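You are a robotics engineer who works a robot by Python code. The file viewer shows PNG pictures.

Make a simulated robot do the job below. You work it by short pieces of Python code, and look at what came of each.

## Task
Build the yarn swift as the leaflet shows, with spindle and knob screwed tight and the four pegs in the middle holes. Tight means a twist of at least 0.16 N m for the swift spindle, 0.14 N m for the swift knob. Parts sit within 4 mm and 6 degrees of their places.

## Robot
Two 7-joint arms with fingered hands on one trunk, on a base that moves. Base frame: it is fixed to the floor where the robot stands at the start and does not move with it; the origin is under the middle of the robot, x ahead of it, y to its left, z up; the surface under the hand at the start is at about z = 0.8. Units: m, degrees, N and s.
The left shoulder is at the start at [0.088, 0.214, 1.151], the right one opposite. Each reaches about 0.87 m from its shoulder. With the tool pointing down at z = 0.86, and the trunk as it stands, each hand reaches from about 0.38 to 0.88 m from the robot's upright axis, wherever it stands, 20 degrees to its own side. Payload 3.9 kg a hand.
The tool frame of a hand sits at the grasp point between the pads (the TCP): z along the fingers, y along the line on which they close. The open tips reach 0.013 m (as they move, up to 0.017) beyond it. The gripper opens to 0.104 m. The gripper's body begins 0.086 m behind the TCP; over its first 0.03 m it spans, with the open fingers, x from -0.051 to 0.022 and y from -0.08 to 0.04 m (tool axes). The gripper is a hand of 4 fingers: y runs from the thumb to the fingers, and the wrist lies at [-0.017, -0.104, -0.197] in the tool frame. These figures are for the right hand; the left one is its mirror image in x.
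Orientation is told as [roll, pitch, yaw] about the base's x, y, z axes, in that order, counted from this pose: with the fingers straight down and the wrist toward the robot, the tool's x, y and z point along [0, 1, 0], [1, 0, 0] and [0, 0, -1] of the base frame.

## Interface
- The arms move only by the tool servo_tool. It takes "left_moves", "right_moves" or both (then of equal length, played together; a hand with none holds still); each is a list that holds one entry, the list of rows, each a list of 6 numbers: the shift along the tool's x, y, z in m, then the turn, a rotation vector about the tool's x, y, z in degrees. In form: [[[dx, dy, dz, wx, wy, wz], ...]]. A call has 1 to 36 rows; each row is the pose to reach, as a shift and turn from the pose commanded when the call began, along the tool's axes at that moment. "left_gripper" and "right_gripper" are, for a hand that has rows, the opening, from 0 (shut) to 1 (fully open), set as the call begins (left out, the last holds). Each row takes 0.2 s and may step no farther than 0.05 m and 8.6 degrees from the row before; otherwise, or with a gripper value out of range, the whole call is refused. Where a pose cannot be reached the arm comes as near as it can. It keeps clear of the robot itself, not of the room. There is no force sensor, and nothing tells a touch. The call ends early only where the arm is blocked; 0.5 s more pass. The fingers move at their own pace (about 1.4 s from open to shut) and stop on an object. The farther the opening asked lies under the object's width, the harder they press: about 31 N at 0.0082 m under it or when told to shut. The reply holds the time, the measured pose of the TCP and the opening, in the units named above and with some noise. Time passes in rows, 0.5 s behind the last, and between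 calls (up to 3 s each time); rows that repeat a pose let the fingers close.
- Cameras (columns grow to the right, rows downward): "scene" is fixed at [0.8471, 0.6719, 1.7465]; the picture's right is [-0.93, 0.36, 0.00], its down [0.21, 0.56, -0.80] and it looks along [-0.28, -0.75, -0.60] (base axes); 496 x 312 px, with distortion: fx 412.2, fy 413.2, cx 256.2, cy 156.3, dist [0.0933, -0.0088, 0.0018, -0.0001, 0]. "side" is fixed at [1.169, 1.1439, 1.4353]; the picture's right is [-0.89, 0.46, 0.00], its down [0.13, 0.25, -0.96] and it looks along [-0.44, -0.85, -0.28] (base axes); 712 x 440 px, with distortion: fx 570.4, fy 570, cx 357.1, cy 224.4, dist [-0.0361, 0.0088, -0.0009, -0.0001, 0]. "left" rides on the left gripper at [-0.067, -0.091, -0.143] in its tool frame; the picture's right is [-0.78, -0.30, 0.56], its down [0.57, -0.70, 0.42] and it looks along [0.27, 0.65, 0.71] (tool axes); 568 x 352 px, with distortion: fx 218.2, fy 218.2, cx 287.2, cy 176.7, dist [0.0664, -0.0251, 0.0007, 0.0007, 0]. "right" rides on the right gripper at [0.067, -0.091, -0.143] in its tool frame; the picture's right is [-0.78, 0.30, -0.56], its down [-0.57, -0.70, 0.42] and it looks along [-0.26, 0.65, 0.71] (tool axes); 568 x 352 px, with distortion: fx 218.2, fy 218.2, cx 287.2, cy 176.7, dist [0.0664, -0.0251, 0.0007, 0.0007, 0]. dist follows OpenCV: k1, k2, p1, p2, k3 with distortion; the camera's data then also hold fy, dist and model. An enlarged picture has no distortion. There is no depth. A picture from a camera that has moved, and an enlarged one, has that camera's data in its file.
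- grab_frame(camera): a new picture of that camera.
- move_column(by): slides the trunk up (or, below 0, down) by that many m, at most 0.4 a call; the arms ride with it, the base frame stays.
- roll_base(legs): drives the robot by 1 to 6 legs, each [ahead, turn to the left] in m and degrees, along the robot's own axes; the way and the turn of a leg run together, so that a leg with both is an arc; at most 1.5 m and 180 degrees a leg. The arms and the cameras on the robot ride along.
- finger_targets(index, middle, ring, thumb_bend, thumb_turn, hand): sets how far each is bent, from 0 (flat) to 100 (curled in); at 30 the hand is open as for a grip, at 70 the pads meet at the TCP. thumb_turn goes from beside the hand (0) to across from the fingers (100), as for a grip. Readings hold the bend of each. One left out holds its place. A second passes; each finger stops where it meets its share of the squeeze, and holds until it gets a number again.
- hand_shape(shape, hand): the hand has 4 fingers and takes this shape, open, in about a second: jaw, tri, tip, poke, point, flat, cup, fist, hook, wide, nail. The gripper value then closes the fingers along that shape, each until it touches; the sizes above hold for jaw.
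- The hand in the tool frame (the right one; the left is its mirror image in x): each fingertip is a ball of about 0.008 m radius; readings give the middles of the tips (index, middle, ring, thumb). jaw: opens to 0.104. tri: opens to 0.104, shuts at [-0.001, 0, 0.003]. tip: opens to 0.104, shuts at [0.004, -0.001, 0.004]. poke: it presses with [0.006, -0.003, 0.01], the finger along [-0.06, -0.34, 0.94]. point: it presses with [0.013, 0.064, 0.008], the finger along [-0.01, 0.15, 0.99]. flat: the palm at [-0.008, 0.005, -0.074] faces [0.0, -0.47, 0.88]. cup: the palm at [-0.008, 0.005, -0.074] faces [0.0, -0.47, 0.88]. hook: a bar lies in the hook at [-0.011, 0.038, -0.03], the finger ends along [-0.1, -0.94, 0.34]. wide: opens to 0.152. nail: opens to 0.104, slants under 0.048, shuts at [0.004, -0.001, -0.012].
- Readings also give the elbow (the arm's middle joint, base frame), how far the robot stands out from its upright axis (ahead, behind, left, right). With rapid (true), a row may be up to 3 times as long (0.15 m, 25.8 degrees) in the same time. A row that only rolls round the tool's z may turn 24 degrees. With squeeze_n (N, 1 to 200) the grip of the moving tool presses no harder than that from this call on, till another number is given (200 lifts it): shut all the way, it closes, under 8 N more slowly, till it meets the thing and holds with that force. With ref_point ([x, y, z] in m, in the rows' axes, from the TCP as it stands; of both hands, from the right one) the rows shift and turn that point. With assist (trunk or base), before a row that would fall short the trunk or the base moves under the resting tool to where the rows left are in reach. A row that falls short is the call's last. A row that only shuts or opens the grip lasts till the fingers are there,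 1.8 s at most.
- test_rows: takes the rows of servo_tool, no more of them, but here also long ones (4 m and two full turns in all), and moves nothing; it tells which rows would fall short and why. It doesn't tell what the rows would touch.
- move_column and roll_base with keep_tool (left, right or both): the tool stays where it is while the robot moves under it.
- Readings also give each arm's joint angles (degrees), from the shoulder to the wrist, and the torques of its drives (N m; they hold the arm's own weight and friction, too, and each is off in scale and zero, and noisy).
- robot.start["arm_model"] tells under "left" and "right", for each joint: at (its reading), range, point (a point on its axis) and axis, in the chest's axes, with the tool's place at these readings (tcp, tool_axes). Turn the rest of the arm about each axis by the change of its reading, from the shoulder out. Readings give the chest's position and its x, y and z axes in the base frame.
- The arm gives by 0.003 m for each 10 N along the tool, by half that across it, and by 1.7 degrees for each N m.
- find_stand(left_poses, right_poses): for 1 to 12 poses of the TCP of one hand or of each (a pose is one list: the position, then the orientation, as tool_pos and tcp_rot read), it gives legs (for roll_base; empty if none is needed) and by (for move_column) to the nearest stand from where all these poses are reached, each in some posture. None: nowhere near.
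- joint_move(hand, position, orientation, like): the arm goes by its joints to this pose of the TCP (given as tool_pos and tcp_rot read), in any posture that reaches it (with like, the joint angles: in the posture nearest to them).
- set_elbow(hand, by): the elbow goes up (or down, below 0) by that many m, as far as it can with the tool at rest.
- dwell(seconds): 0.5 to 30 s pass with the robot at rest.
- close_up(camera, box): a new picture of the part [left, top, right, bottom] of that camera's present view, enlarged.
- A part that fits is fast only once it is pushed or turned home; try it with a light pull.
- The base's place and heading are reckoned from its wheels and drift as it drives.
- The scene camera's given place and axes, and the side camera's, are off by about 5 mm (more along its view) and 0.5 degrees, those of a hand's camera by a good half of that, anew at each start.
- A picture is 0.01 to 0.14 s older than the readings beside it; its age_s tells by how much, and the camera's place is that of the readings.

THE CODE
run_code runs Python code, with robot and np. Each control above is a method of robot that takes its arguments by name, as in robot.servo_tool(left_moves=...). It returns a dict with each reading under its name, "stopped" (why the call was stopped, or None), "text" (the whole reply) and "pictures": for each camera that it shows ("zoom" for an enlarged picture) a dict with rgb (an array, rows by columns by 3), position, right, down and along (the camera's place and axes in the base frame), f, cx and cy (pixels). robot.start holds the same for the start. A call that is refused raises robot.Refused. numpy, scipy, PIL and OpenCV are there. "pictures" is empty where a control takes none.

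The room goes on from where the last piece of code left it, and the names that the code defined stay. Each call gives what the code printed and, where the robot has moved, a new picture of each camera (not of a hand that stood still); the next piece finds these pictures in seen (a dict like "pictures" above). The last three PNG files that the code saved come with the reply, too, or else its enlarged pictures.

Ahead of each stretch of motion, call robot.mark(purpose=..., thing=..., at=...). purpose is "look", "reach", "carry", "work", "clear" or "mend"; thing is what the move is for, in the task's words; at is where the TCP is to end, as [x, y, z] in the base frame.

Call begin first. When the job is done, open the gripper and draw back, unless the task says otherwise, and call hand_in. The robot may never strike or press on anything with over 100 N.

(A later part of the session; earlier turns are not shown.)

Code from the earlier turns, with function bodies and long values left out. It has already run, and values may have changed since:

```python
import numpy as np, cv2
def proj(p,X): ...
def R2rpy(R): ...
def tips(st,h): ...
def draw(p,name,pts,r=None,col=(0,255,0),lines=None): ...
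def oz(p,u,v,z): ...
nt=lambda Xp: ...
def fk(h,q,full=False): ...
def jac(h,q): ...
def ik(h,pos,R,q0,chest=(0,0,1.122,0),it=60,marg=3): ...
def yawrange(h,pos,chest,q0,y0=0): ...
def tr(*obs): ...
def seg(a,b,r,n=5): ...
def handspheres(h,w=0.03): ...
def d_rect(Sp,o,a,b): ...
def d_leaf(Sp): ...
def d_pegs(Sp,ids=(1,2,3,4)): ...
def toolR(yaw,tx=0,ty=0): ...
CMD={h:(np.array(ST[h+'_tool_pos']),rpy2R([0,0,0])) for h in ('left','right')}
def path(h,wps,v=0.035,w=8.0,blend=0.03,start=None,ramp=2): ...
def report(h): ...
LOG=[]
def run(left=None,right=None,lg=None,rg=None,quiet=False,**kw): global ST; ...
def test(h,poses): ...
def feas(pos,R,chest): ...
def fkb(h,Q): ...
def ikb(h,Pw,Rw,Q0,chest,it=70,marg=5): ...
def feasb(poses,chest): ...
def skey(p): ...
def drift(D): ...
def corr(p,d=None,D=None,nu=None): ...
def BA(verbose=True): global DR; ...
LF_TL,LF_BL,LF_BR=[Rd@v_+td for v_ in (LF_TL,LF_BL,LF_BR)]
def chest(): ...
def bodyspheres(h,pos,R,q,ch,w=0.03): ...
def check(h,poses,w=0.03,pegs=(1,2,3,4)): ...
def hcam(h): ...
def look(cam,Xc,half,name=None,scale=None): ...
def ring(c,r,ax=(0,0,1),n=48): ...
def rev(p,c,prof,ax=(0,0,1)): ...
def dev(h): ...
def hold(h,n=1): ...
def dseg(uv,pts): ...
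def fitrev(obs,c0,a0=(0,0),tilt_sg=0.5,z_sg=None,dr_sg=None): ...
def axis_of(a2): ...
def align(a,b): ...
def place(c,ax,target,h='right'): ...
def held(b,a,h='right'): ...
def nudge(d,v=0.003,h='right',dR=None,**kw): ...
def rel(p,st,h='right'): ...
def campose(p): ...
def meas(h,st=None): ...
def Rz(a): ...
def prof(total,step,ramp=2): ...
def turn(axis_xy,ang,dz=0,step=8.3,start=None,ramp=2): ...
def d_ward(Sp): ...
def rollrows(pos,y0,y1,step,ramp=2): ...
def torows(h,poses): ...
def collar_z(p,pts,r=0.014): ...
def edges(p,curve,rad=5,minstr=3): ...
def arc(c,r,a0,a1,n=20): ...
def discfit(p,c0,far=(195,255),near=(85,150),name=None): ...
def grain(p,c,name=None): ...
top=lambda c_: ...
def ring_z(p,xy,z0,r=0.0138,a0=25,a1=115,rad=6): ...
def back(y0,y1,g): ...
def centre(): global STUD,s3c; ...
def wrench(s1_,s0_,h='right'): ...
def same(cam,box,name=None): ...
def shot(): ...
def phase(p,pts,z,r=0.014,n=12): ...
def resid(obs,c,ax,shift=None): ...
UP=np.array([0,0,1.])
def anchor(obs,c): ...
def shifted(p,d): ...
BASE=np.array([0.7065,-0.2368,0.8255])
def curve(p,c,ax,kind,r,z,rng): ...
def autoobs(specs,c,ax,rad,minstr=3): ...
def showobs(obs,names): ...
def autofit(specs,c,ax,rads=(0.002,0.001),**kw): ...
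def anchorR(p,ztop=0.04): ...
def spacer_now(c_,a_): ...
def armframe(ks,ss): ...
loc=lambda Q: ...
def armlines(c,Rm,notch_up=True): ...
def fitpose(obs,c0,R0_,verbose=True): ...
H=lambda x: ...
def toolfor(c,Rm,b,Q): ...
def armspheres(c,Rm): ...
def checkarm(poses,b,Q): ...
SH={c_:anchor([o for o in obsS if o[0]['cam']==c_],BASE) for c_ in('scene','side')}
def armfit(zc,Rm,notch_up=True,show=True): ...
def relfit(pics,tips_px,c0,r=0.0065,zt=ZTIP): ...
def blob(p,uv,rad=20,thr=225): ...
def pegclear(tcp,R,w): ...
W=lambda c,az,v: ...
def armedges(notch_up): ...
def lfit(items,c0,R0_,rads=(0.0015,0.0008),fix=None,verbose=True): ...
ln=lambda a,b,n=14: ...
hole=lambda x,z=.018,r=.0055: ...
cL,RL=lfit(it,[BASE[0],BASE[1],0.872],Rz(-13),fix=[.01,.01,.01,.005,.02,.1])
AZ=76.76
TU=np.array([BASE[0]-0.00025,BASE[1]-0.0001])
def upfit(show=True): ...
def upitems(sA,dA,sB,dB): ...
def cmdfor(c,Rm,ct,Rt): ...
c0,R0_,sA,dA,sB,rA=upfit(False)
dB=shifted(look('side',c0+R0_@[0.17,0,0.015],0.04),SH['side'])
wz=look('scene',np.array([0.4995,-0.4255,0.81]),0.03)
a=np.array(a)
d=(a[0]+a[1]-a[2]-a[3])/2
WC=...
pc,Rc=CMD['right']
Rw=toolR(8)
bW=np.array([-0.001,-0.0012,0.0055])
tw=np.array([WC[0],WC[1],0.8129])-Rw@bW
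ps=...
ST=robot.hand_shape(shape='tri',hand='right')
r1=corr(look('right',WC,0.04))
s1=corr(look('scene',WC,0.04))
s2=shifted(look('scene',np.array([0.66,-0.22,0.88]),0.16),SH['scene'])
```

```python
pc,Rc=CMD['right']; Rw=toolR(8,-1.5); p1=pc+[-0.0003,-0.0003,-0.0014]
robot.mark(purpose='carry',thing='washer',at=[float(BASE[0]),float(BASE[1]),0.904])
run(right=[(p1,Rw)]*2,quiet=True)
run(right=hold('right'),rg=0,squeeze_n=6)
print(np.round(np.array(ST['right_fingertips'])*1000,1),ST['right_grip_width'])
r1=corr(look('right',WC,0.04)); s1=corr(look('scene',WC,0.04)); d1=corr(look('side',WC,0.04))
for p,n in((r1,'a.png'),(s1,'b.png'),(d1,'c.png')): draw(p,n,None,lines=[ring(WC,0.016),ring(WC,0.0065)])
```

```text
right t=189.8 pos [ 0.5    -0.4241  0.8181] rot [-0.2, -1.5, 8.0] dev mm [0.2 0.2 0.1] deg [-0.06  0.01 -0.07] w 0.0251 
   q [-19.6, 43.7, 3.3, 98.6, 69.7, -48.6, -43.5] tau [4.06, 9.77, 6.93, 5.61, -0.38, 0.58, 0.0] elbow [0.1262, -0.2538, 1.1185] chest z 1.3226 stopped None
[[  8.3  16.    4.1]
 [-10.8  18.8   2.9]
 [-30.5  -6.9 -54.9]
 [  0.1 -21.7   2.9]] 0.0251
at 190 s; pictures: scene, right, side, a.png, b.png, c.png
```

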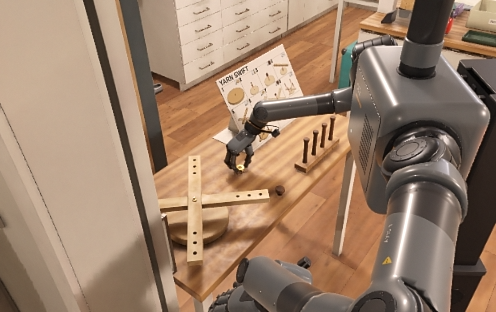

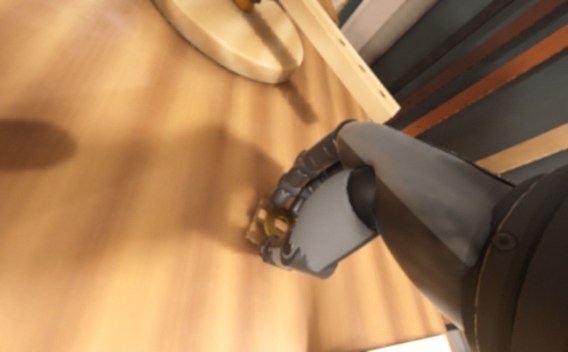

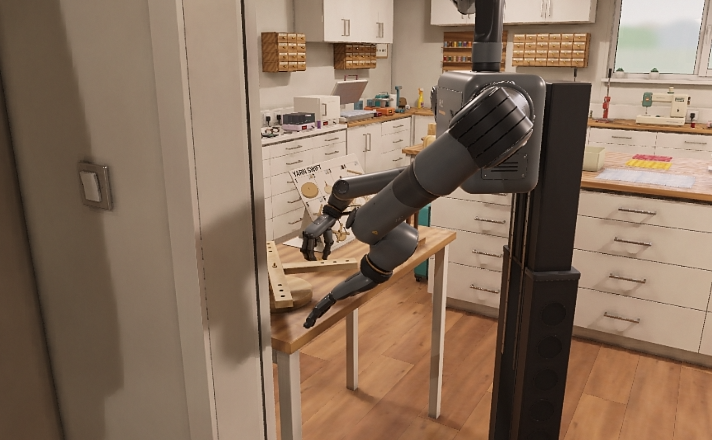

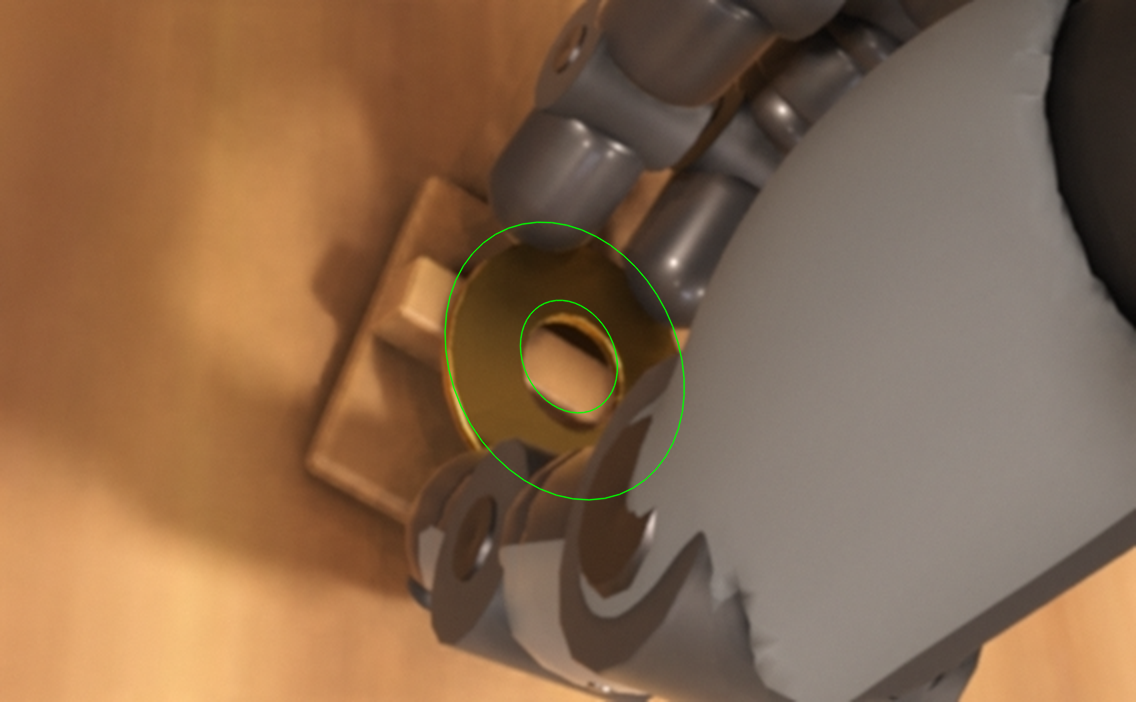

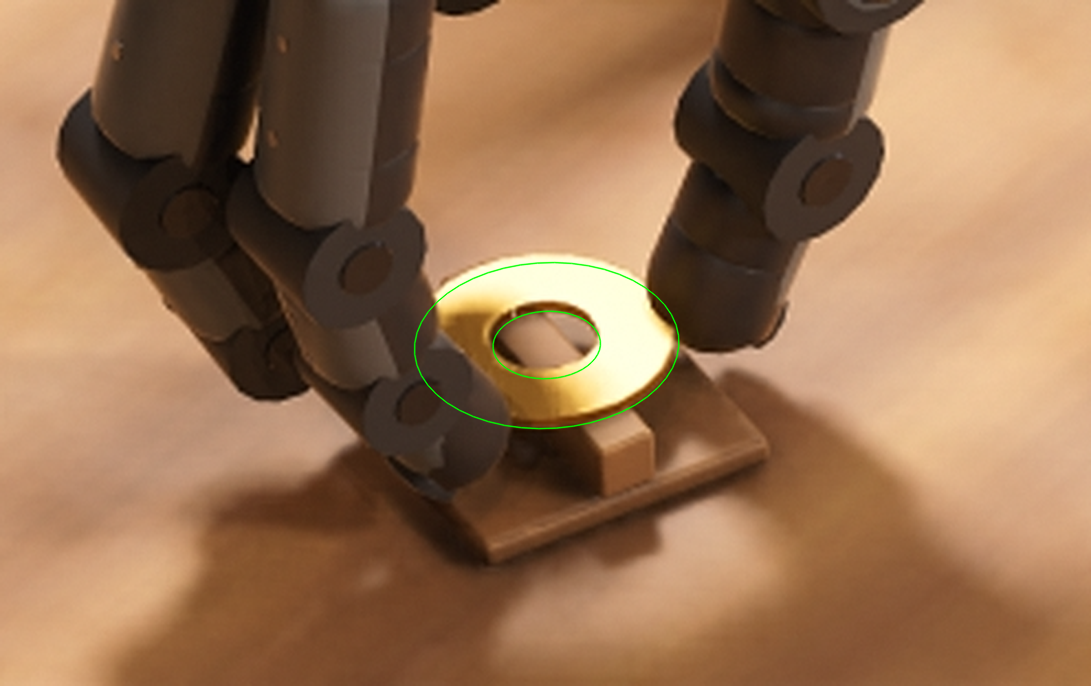

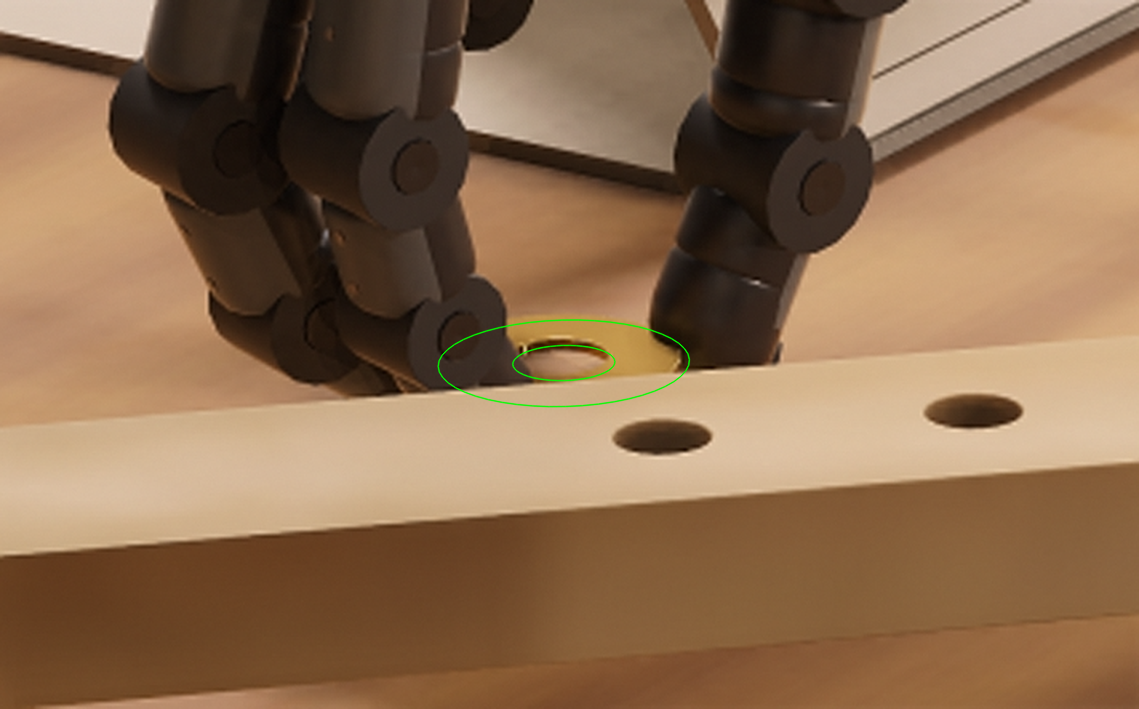

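```python
Wc,Wa,_=autofit([(s1,'ring',0.0066,0,(0,360)),(d1,'ring',0.0066,0,(0,360)),(s1,'ring',0.016,0,(180,300))],WC+[0,-0.001,0.0005],UP.copy(),rads=(0.0015,0.0008),tilt_sg=0.02,dr_sg=0.0002)
p_,R_=meas('right'); bW=R_.T@(Wc-p_); print(bW)
bW=np.array([-0.002,-0.001,0.0043])*0.5+bW*0.5
pc,Rc=CMD['right']; Re=toolR(-5,-1.5); pe=np.array([BASE[0],BASE[1],0.9075])-Re@bW
ps=path('right',[(pc+[0,0,0.016],Rc,0.007),(pc+[0.02,0.02,0.085],Rc,0.025),(np.array([0.58,-0.345,0.94]),toolR(3,-1.5),0.035),(pe+[-0.012,-0.012,0.026],Re,0.035),(pe+[0,0,0.01],Re,0.015),(pe,Re,0.007)],ramp=2)
for p,R in ps: print(p.round(3),end=' ')
run(right=ps)
p_,R_=meas('right'); c0=p_+R_@bW; print('kin',((c0-BASE)*1000).round(1))
r1=corr(look('right',c0,0.035)); s1=shifted(look('scene',c0,0.035),SH['scene']); d1=shifted(look('side',c0,0.035),SH['side'])
for p,n in((r1,'a.png'),(s1,'b.png'),(d1,'c.png')): draw(p,n,None,lines=[ring(c0,0.016),ring(c0,0.0065)]+rev(p,BASE,[(0.003,0.0655,0.0755)]))
```

```text
fit [ 0.4982 -0.4287  0.8122] axis [0.0113 0.0066 0.9999] tilt 0.7 dr -0.08 rms 1.82 sd mm [0.12 0.29 0.2 ] deg [0.7 0.5]
fit [ 0.498  -0.4295  0.8116] axis [-0.0072 -0.0065  1.    ] tilt 0.6 dr -0.02 rms 1.25 sd mm [0.11 0.25 0.18] deg [0.6 0.5]
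[-0.005  -0.0029  0.0064]
[ 0.5   -0.424  0.82 ] [ 0.5   -0.424  0.825] [ 0.501 -0.424  0.833] [ 0.504 -0.42   0.848] [ 0.51  -0.414  0.869] [ 0.518 -0.407  0.891] [ 0.531 -0.393  0.909] [ 0.552 -0.373  0.923] [ 0.574 -0.351  0.934] [ 0.598 -0.329  0.939] [ 0.624 -0.308  0.94 ] [ 0.649 -0.286  0.939] [ 0.674 -0.265  0.939] [ 0.694 -0.247  0.936] [ 0.704 -0.238  0.928] [ 0.708 -0.234  0.92 ] [ 0.709 -0.233  0.915] [ 0.709 -0.233  0.913] right t=193.7 pos [ 0.7091 -0.2348  0.9119] rot [-0.1, -1.5, -5.1] dev mm [ 0.5 -1.3 -1. ] deg [-0.1  -0.02 -0.11] w 0.0 
   q [2.4, 27.0, -23.0, 110.6, 16.4, -63.0, 15.3] tau [8.15, 1.95, 4.73, 8.07, -1.03, 0.85, 0.05] elbow [0.2535, -0.2212, 1.0632] chest z 1.3224 stopped None
kin [ 0.5 -1.3 81.1]
at 194 s; pictures: scene, right, side, a.png, b.png, c.png
```

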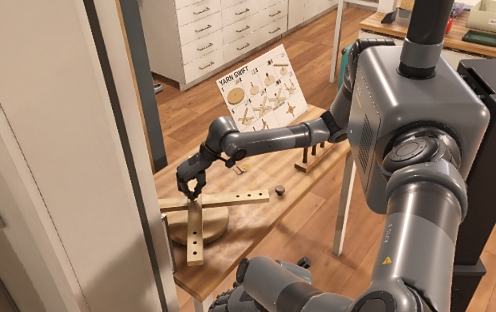

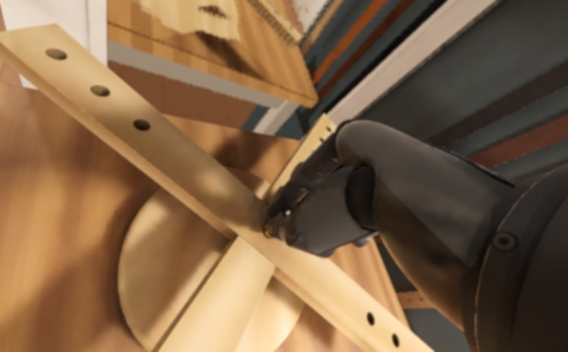

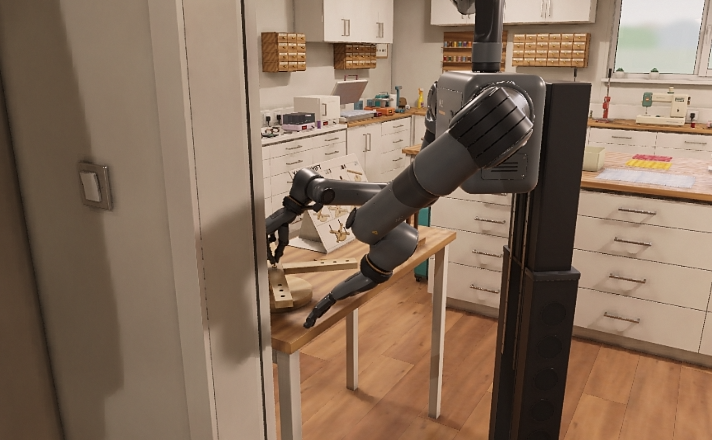

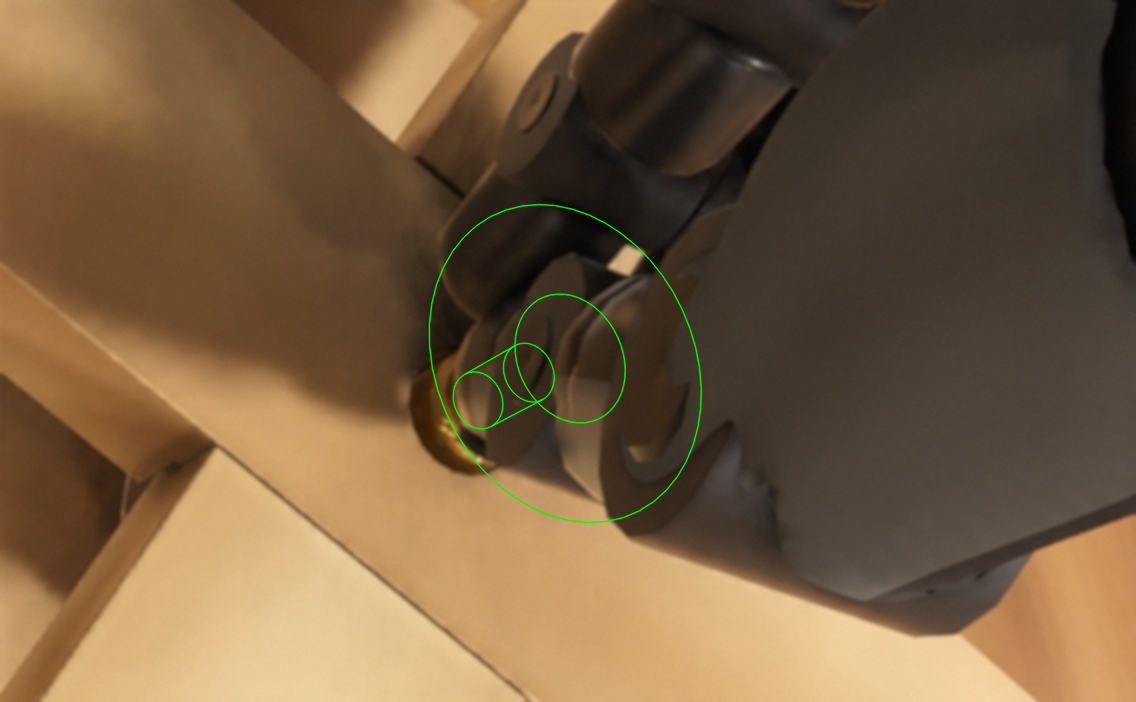

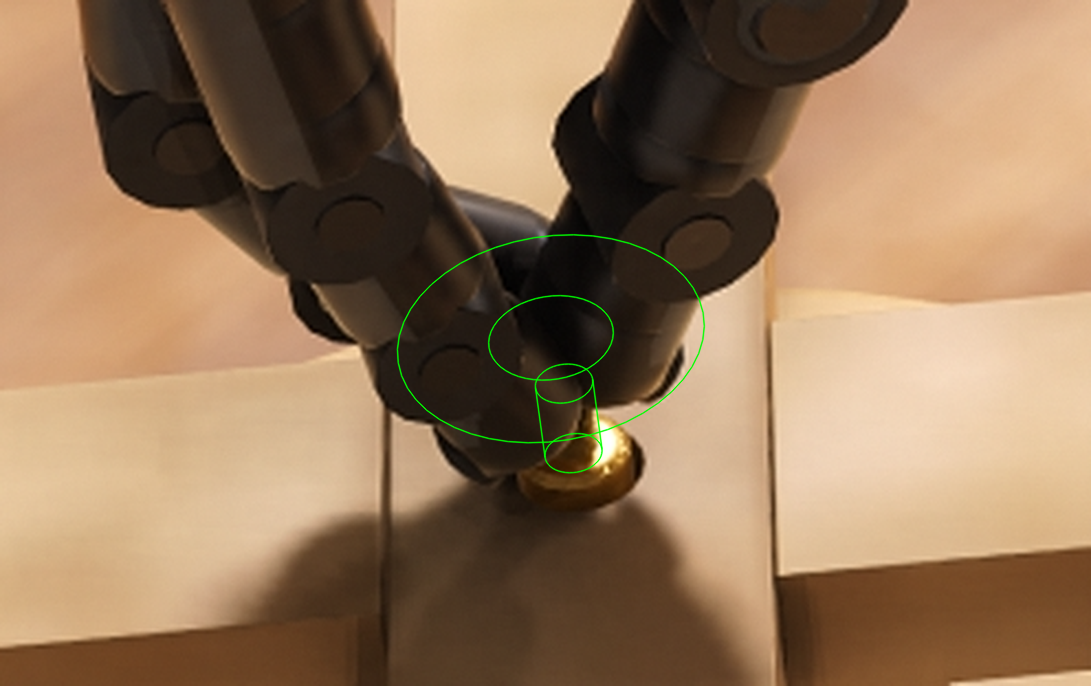

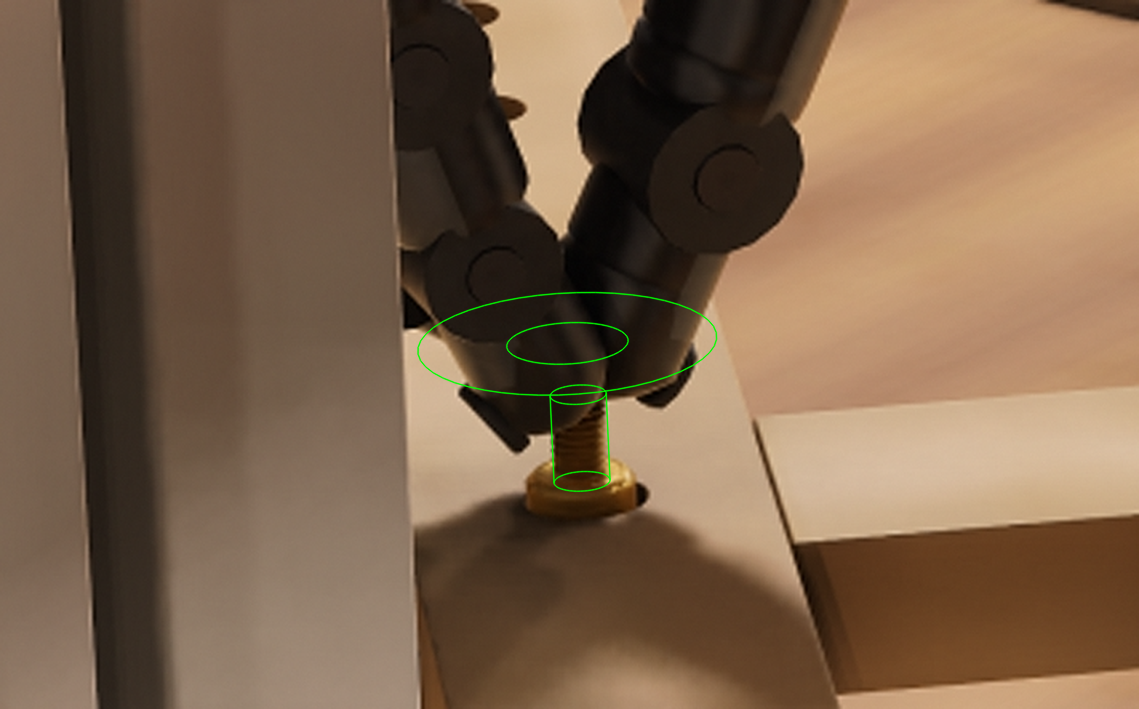

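```python
s1=corr(look('scene',WC,0.05)); d1=corr(look('side',WC,0.05)); s2=corr(look('scene',np.array([0.55,-0.35,0.82]),0.2))
for p,n in((s1,'a.png'),(d1,'b.png'),(s2,'c.png')): draw(p,n,None,lines=[ring(WC,0.016)])
```

```text
at 194 s; pictures: a.png, b.png, c.png
```

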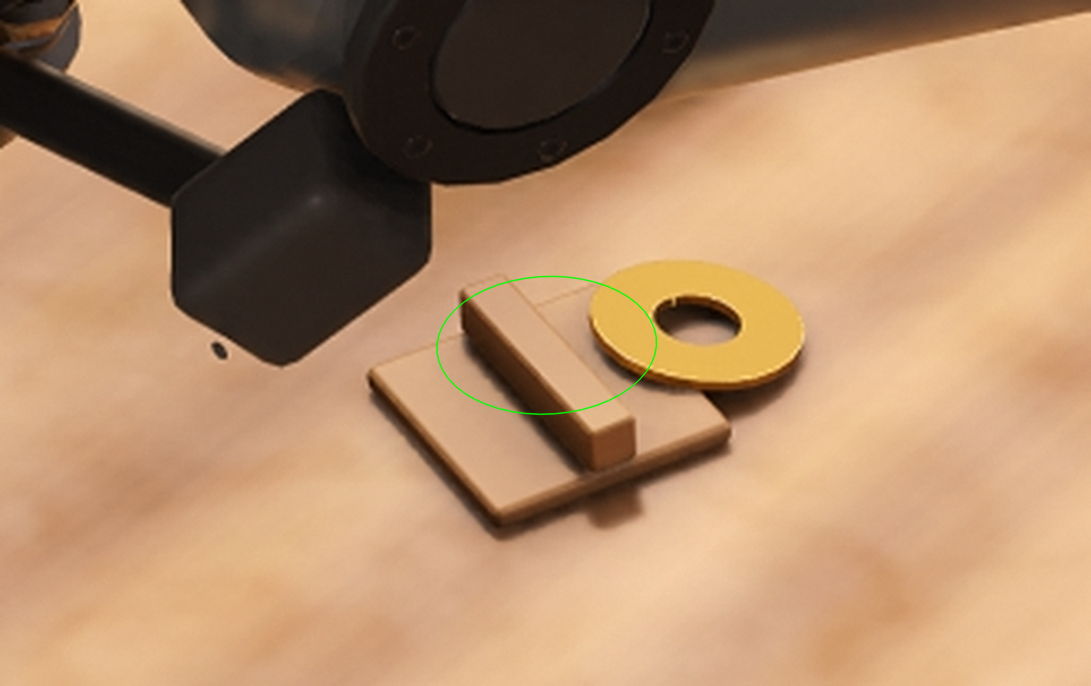

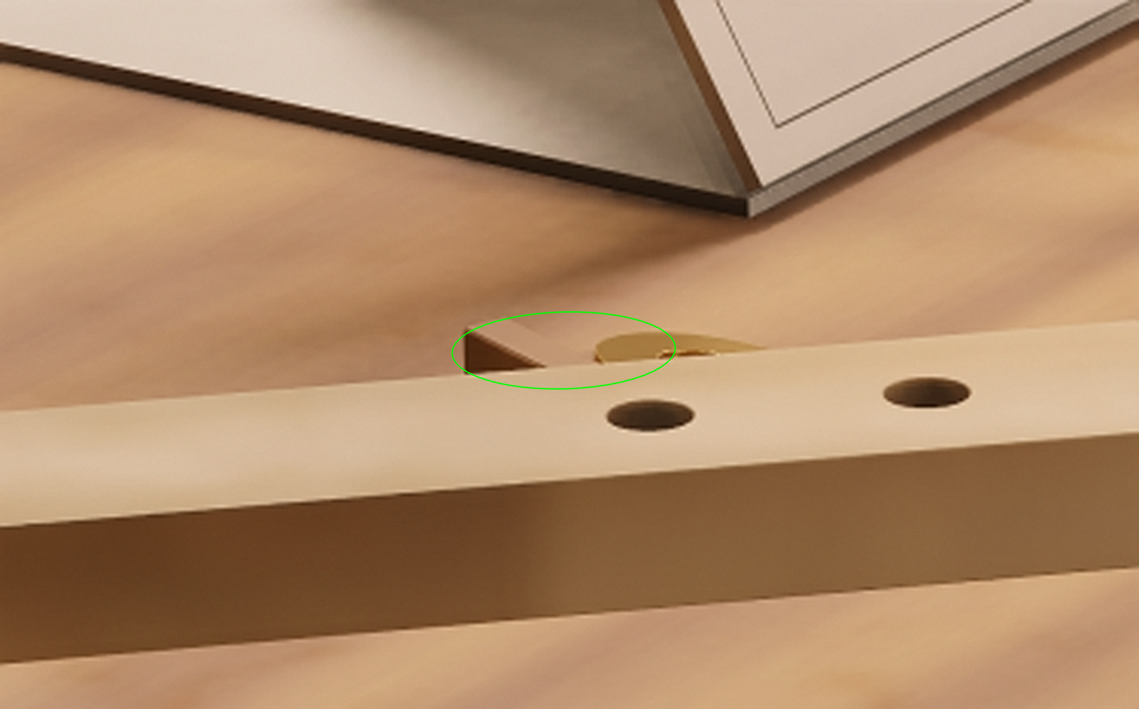

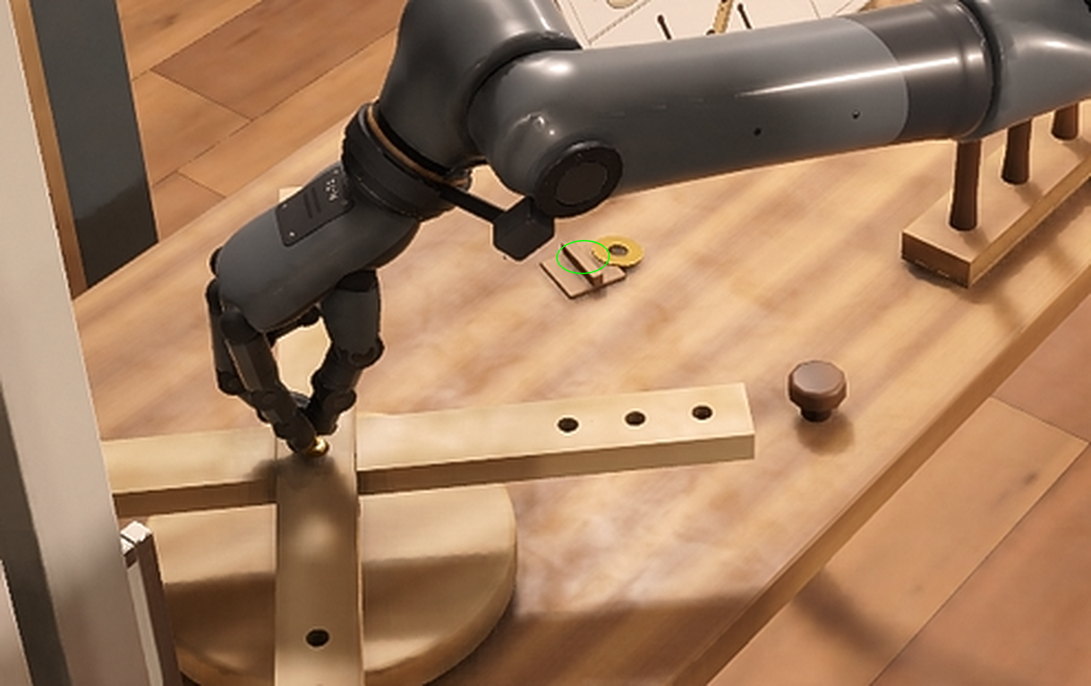

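```python
s1=corr(look('scene',np.array([0.483,-0.43,0.803]),0.028))
pl=np.array([oz(corr(wz),*uv,0.803) for uv in((297,347),(480,549),(806,424))]); print('plate corners',pl, np.linalg.norm(pl[0]-pl[1]),np.linalg.norm(pl[1]-pl[2]))
c0=np.array(oz(s1,*proj(s1,[0.4755,-0.431,0.8035])[0],0.8035)); 
sprev=corr(look('scene',WC,0.05)); c0=np.array(oz(sprev,697,321,0.8036)); print(c0)
ax0=np.array([-0.13,-0.02,1.]); ax0/=np.linalg.norm(ax0)
W2,A2,ob=autofit([(s1,'ring',0.0066,0,(0,360)),(s1,'ring',0.0159,0,(0,360))],c0,ax0,rads=(0.001,0.0006),tilt_sg=0.05,z_sg=0.0002,dr_sg=0.0002)
u=Rz(10.3)[:,0]; v=Rz(10.3)[:,1]; print('washer rel. rib mid (across, along)',(W2-[0.499,-0.4251,0])@u,(W2-[0.499,-0.4251,0])@v,'plate corners',(pl-[0.499,-0.4251,0])@u,(pl-[0.499,-0.4251,0])@v)
draw(s1,'a.png',None,lines=[ring(W2,0.016,A2),ring(W2,0.0066,A2)])
```

```text
plate corners [[ 0.5213 -0.4415  0.803 ]
 [ 0.5142 -0.4036  0.803 ]
 [ 0.4765 -0.4104  0.803 ]] 0.0385869930033747 0.038381051348862716
[ 0.4728 -0.4342  0.8036]
fit [ 0.4728 -0.4344  0.8036] axis [-0.1719 -0.02    0.9849] tilt 10.0 dr -0.08 rms 0.33 sd mm [0.09 0.24 0.2 ] deg [0.4 0.3]
fit [ 0.4727 -0.4344  0.8036] axis [-0.1751 -0.0193  0.9844] tilt 10.1 dr -0.09 rms 0.35 sd mm [0.09 0.24 0.2 ] deg [0.4 0.3]
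washer rel. rib mid (across, along) -0.02748741869602095 -0.004416545710545176 plate corners [ 0.019   0.0188 -0.0195] [-0.0202  0.0184  0.0185]
at 194 s; pictures: a.png
```

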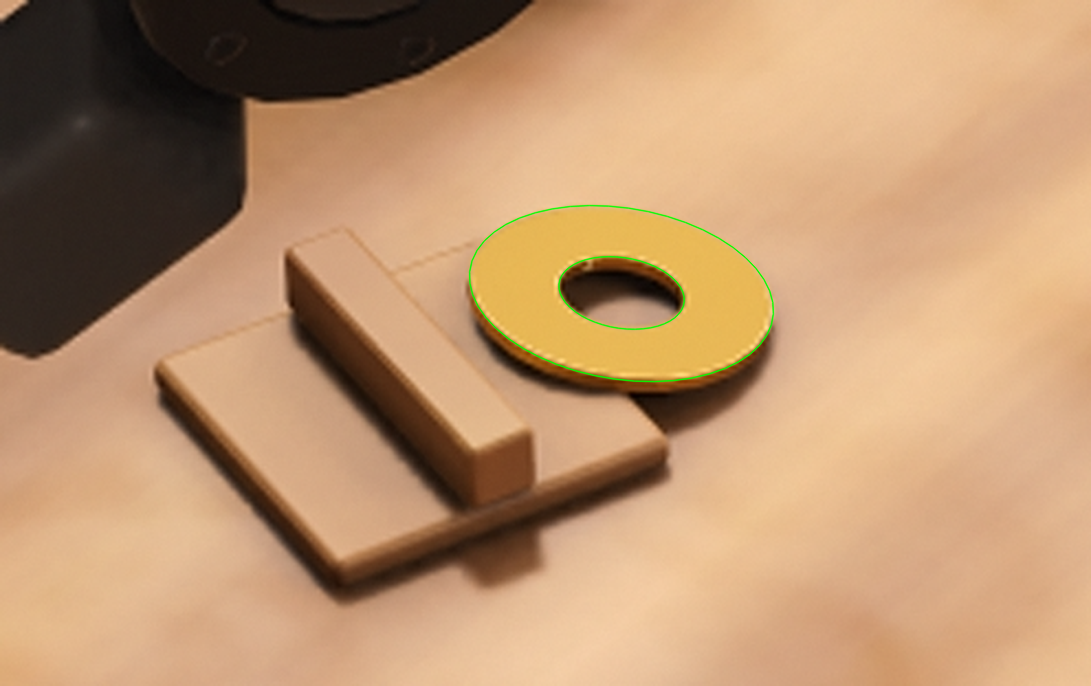

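```python
W2,A2,ob=autofit([(s1,'ring',0.0066,0,(0,360)),(s1,'ring',0.0159,0,(0,360))],np.array(oz(s1,*proj(s1,W2)[0],0.8044)),A2,rads=(0.001,0.0006),tilt_sg=0.05,z_sg=0.0001,dr_sg=0.0002)
pc,Rc=CMD['right']; Rn=toolR(-64); tn=np.array([W2[0],W2[1],0.80])-Rn@[0.004,0,0]
ps=path('right',[(pc+[0,0,0.022],Rc,0.012),(pc+[-0.04,-0.035,0.03],toolR(-18),0.03),(tn+[0.05,0.04,0.115],toolR(-52),0.04),(tn+[0,0,0.062],Rn,0.03)],ramp=2)
check('right',ps,w=0.104); check('right',[(tn+[0,0,0.005],Rn)]*3,w=0.06)
robot.mark(purpose='mend',thing='washer',at=[float(x) for x in tn+[0,0,0.006]])
run(right=ps)
ST=robot.hand_shape(shape='nail',hand='right'); print(np.round(np.array(ST['right_fingertips'])*1000,1))
run(right=path('right',[(tn+[0,0,0.026],Rn,0.008)],ramp=2),rg=0.42,squeeze_n=5)
print(np.round(np.array(ST['right_fingertips'])*1000,1),ST['right_grip_width'],ST['right_bend']); print(((tips(ST,'right')-W2)*1000).round(1))
c0=tn+[0,0,0.018]
r1=corr(look('right',c0,0.045)); s1=corr(look('scene',c0,0.04)); d1=corr(look('side',c0,0.04))
for p,n in((r1,'a.png'),(s1,'b.png'),(d1,'c.png')): draw(p,n,tips(ST,'right'),0.008,lines=[ring(W2,0.016,A2),ring(W2,0.0066,A2)])
```

```text
fit [ 0.4731 -0.4334  0.8044] axis [-0.1757 -0.0212  0.9842] tilt 10.2 dr -0.08 rms 0.32 sd mm [0.06 0.13 0.1 ] deg [0.4 0.3]
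fit [ 0.4731 -0.4334  0.8044] axis [-0.1756 -0.02    0.9843] tilt 10.2 dr -0.09 rms 0.32 sd mm [0.06 0.13 0.1 ] deg [0.4 0.3]
rows 14 min clearance leaflet/pegs/wardrobe [0.017 0.1   0.174] at rows [13 13  0] ik err 0.0 q end [-25.  21.   4. 112.  -4. -61.  47.]
rows 3 min clearance leaflet/pegs/wardrobe [0.016 0.068 0.216] at rows [0 2 0] ik err 0.0 q end [-23.  18.   3. 102.  -8. -52.  48.]
right t=196.9 pos [ 0.4685 -0.4357  0.8623] rot [0.1, 0.0, -64.1] dev mm [-1.  -0.5  0.3] deg [ 0.07 -0.07 -0.09] w 0.0 
   q [-24.8, 18.7, 5.1, 112.7, -4.3, -61.1, 44.7] tau [3.16, 5.09, 3.88, 7.7, -1.35, 0.53, 0.08] elbow [0.1316, -0.1375, 1.0644] chest z 1.3224 stopped None
[[ 11.9  56.8   3.4]
 [-11.   -5.2 -42.9]
 [-30.7  -7.  -55.2]
 [  0.2 -53.6   3. ]]
right t=200.1 pos [ 0.47   -0.4359  0.8275] rot [0.0, 0.0, -64.0] dev mm [ 0.6 -0.7  1.5] deg [0.03 0.01 0.01] w 0.0431 
   q [-23.7, 17.3, 4.1, 106.1, -6.7, -55.7, 45.8] tau [2.95, 5.08, 3.43, 8.11, -1.23, 0.57, 0.08] elbow [0.1395, -0.1363, 1.0587] chest z 1.3224 stopped None
[[ 10.   27.9 -11.9]
 [-10.9  -3.9 -45.4]
 [-30.2  -6.6 -54.2]
 [  0.3 -29.7 -12.9]] 0.0431 [64.0, 93.0, 95.0, 42.0, 100.0]
[[ 18.3 -22.1  35.7]
 [-14.4  -2.6  69.2]
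 [-32.9  -8.7  78. ]
 [-15.6  25.5  36.7]]
at 200 s; pictures: scene, right, side, a.png, b.png, c.png
```

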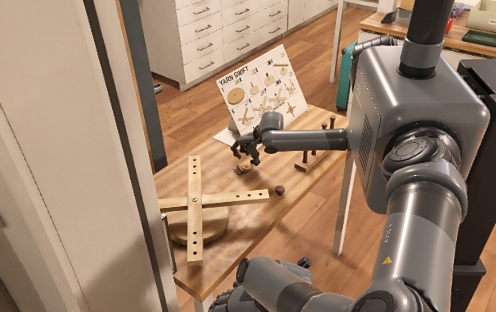

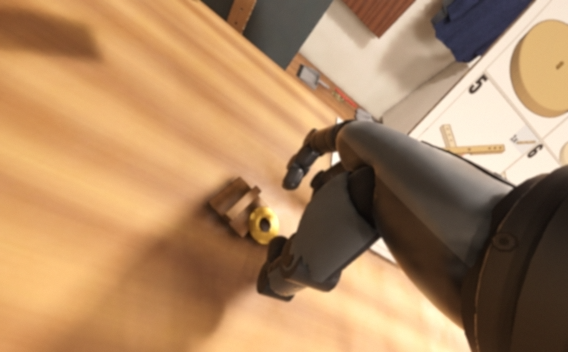

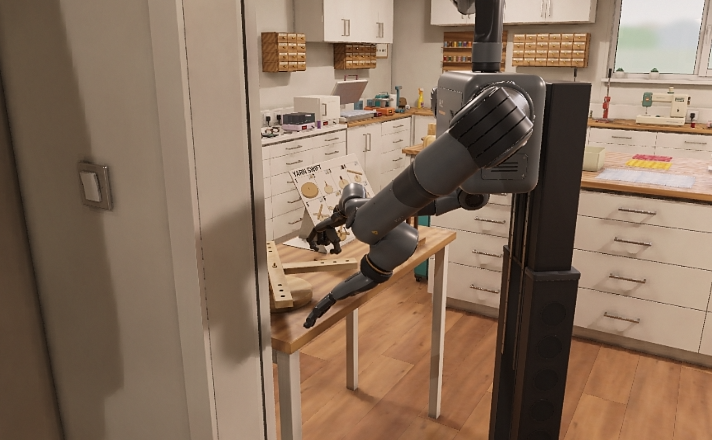

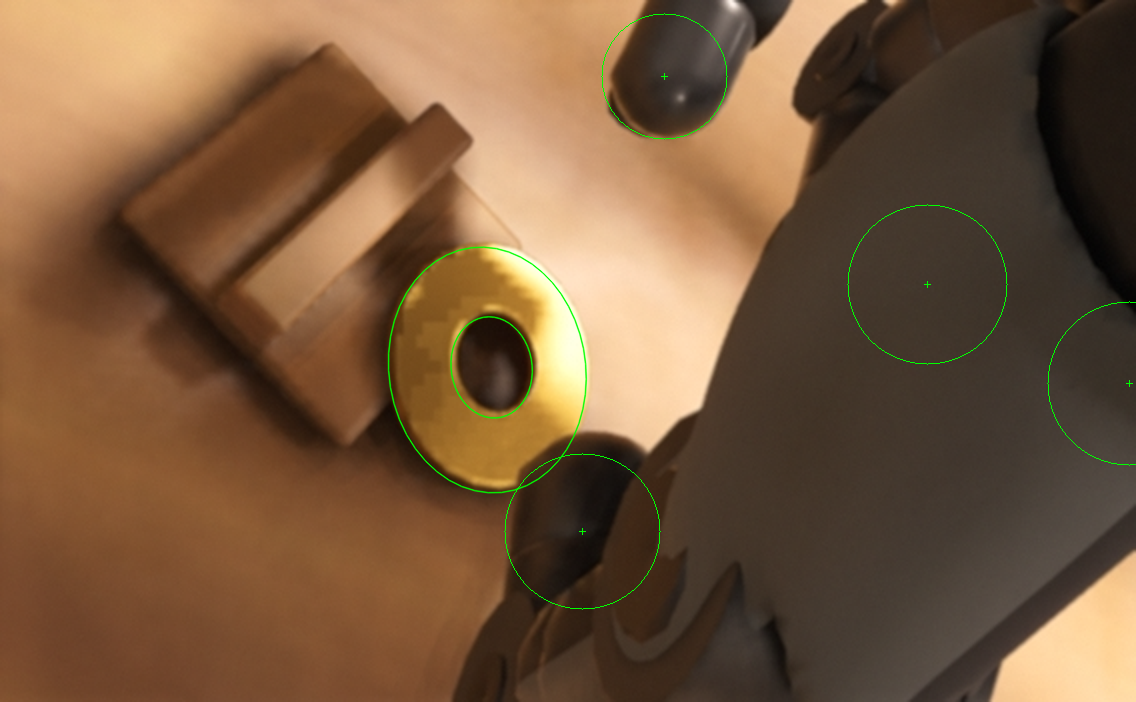

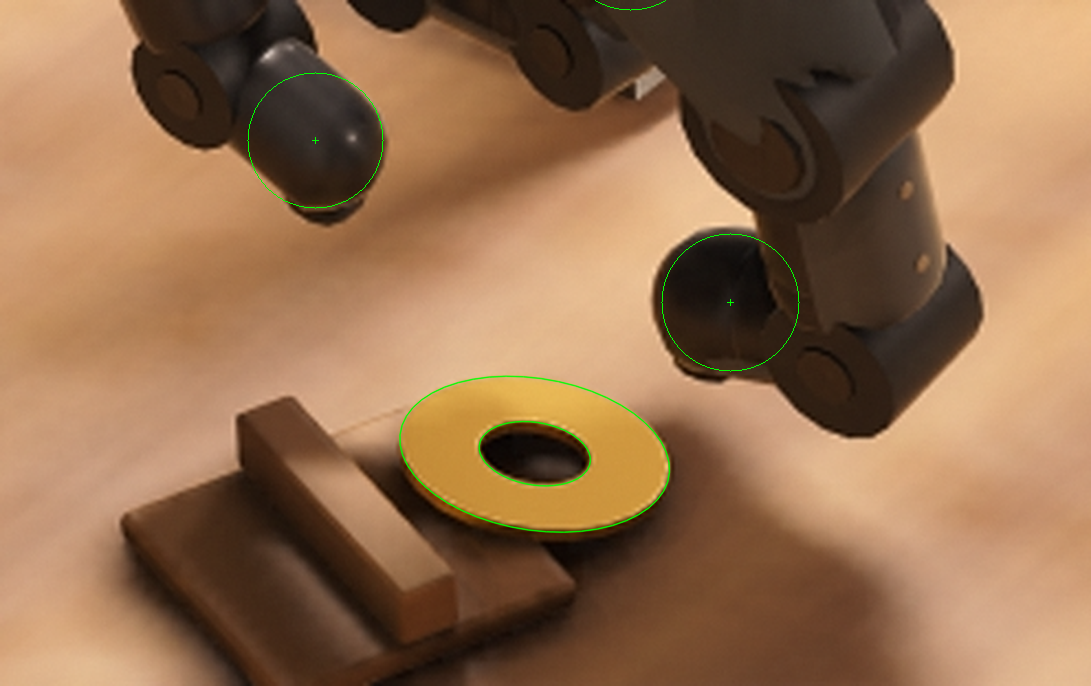

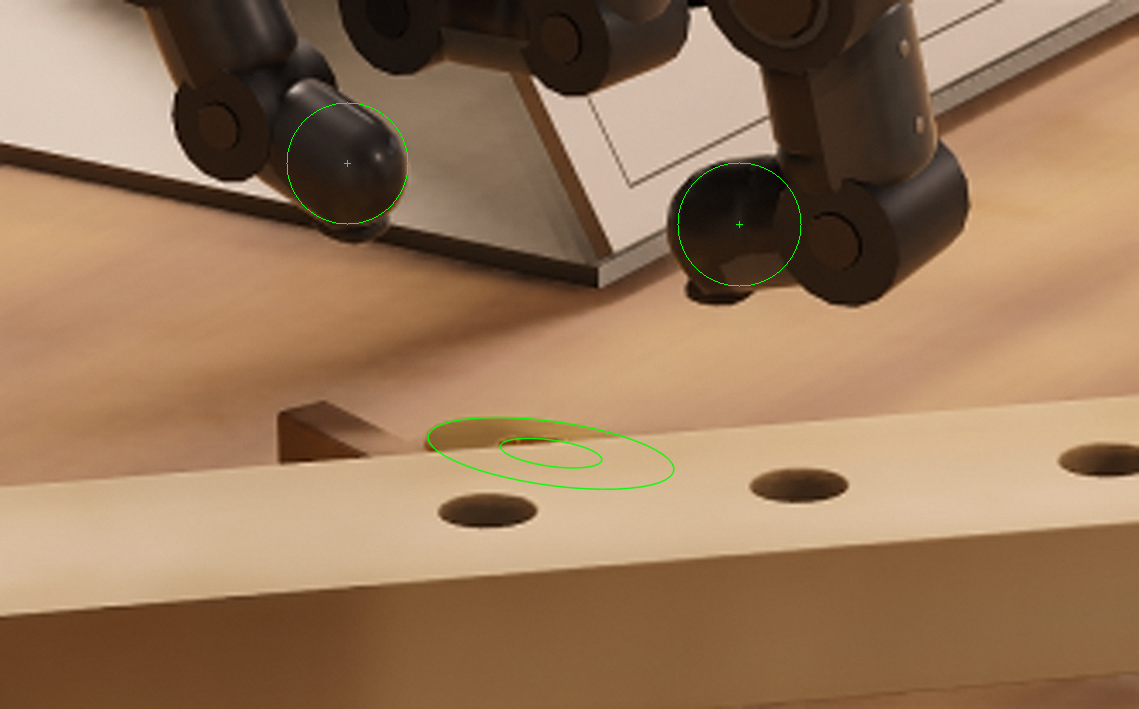

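```python
Rn=toolR(-85); bN=np.array([0.0047,-0.001,0]); tn=np.array([W2[0],W2[1],0.7990])-Rn@bN
check('right',[(tn+[0,0,0.02],toolR(-75)),(tn+[0,0,0.01],Rn),(tn,Rn)],w=0.045)
Hs=handspheres('right',0.045); Wd=np.c_[Hs[:,:3]@Rn.T+tn,Hs[:,3]]; dd=d_rect(Wd,LF_BL,LF_TL-LF_BL,LF_BR-LF_BL); i=np.argsort(dd)[:4]; print(dd[i],Hs[i])
print(LF_BL,LF_TL,LF_BR)
d2=corr(look('side',tn+[0,0,0.07],0.09)); s2=corr(look('scene',tn+[0,0,0.07],0.09))
p_,R_=meas('right')
for p,n in((d2,'a.png'),(s2,'b.png')):
    draw(p,n,None,lines=[ring(c[:3]@R_.T+p_,c[3],p['along']) for c in Hs]+[np.array([LF_TL,LF_BL,LF_BR])])
```

```text
rows 3 min clearance leaflet/pegs/wardrobe [0.018 0.089 0.219] at rows [2 0 0] ik err 0.0 q end [-17.   8.   6.  97. -23. -62.  64.]
[0.0207 0.021  0.0211 0.0211] [[-0.035   0.0442 -0.0385  0.013 ]
 [-0.0329  0.0373 -0.0209  0.012 ]
 [-0.0322  0.035  -0.015   0.012 ]
 [-0.0336  0.0396 -0.0267  0.012 ]]
[ 0.4321 -0.503   0.8034] [ 0.5105 -0.628   1.0645] [ 0.0815 -0.7105  0.8071]
at 200 s; pictures: a.png, b.png
```

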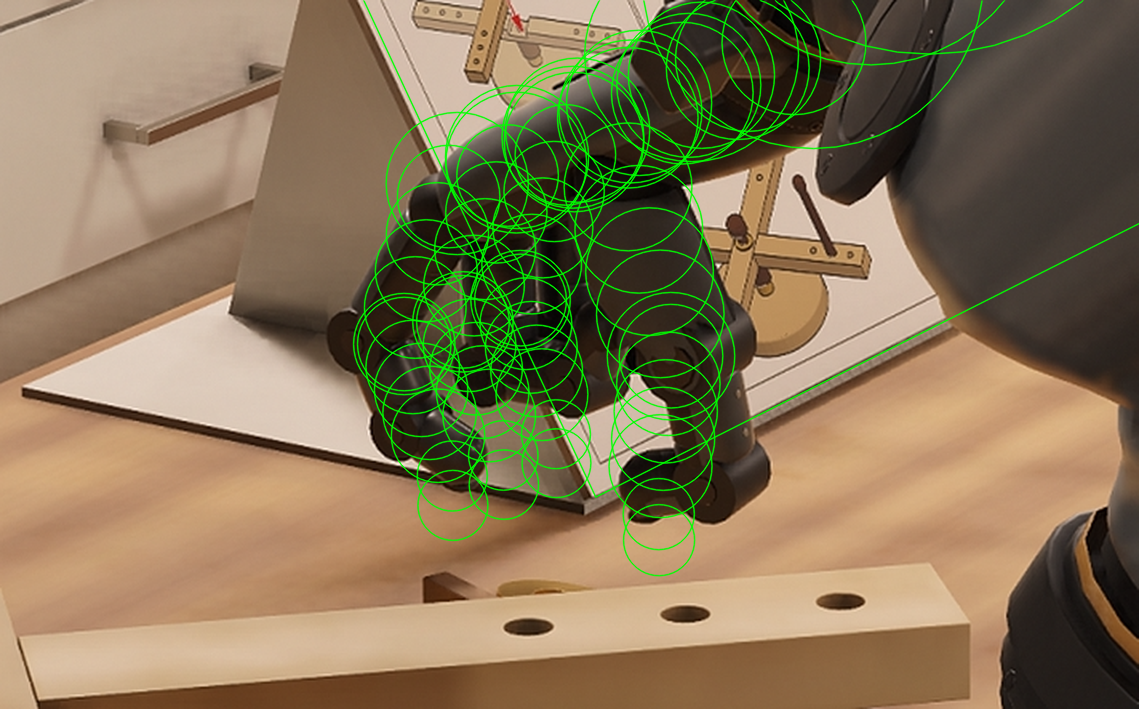

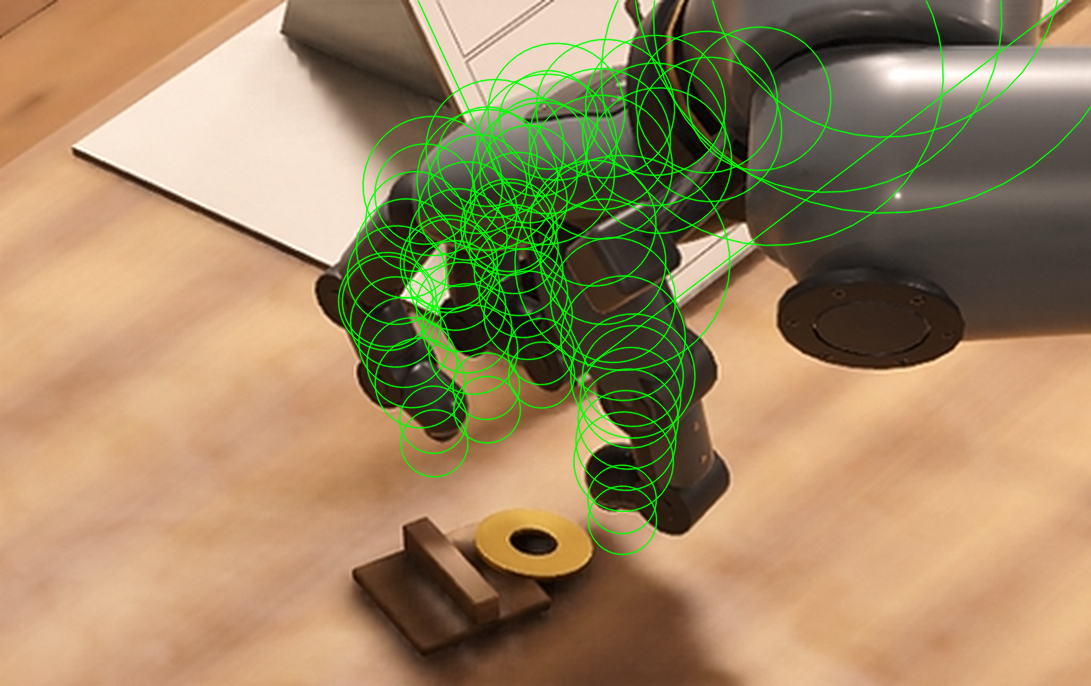

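```python
tn[2]=0.7980
run(right=path('right',[(tn+[0,0,0.014],Rn,0.006),(tn,Rn,0.004)],w=7,ramp=2))
print(np.round(np.array(ST['right_fingertips'])*1000,1),ST['right_grip_width'],ST['right_bend']); T_=tips(ST,'right'); print(((T_-W2)*1000).round(1), wrench(LOG[-1],LOG[-2]))
c0=W2+[0,0,0.004]
r1=corr(look('right',c0,0.04)); s1=corr(look('scene',c0,0.033))
for p,n in((r1,'a.png'),(s1,'b.png')): draw(p,n,T_[[0,3]],0.008,lines=[ring(W2,0.016,A2),ring(W2,0.0066,A2)])
```

```text
right t=202.3 pos [ 0.4691 -0.4353  0.7978] rot [0.0, -0.1, -85.1] dev mm [ 0.6 -0.5 -0.2] deg [-0.07  0.   -0.13] w 0.0428 
   q [-18.6, 12.6, 2.2, 97.7, -21.0, -63.0, 68.9] tau [3.55, 4.34, 3.09, 7.76, -1.33, 0.45, 0.02] elbow [0.1706, -0.1258, 1.0469] chest z 1.3222 stopped None
[[ 10.   27.8 -11.8]
 [-10.9  -3.9 -45.4]
 [-30.2  -6.6 -54.2]
 [  0.3 -29.7 -12.9]] 0.0428 [63.0, 93.0, 95.0, 42.0, 100.0]
[[  8.8 -28.2   5.1]
 [-14.8   1.7  38.7]
 [-34.2   2.7  47.5]
 [ -5.8  28.3   6.1]] (array([0.1, 0.9, 0.4]), array([-0.05,  0.12, -0.03]), array([1.3, 0.1]))
at 202 s; pictures: scene, right, side, a.png, b.png
```

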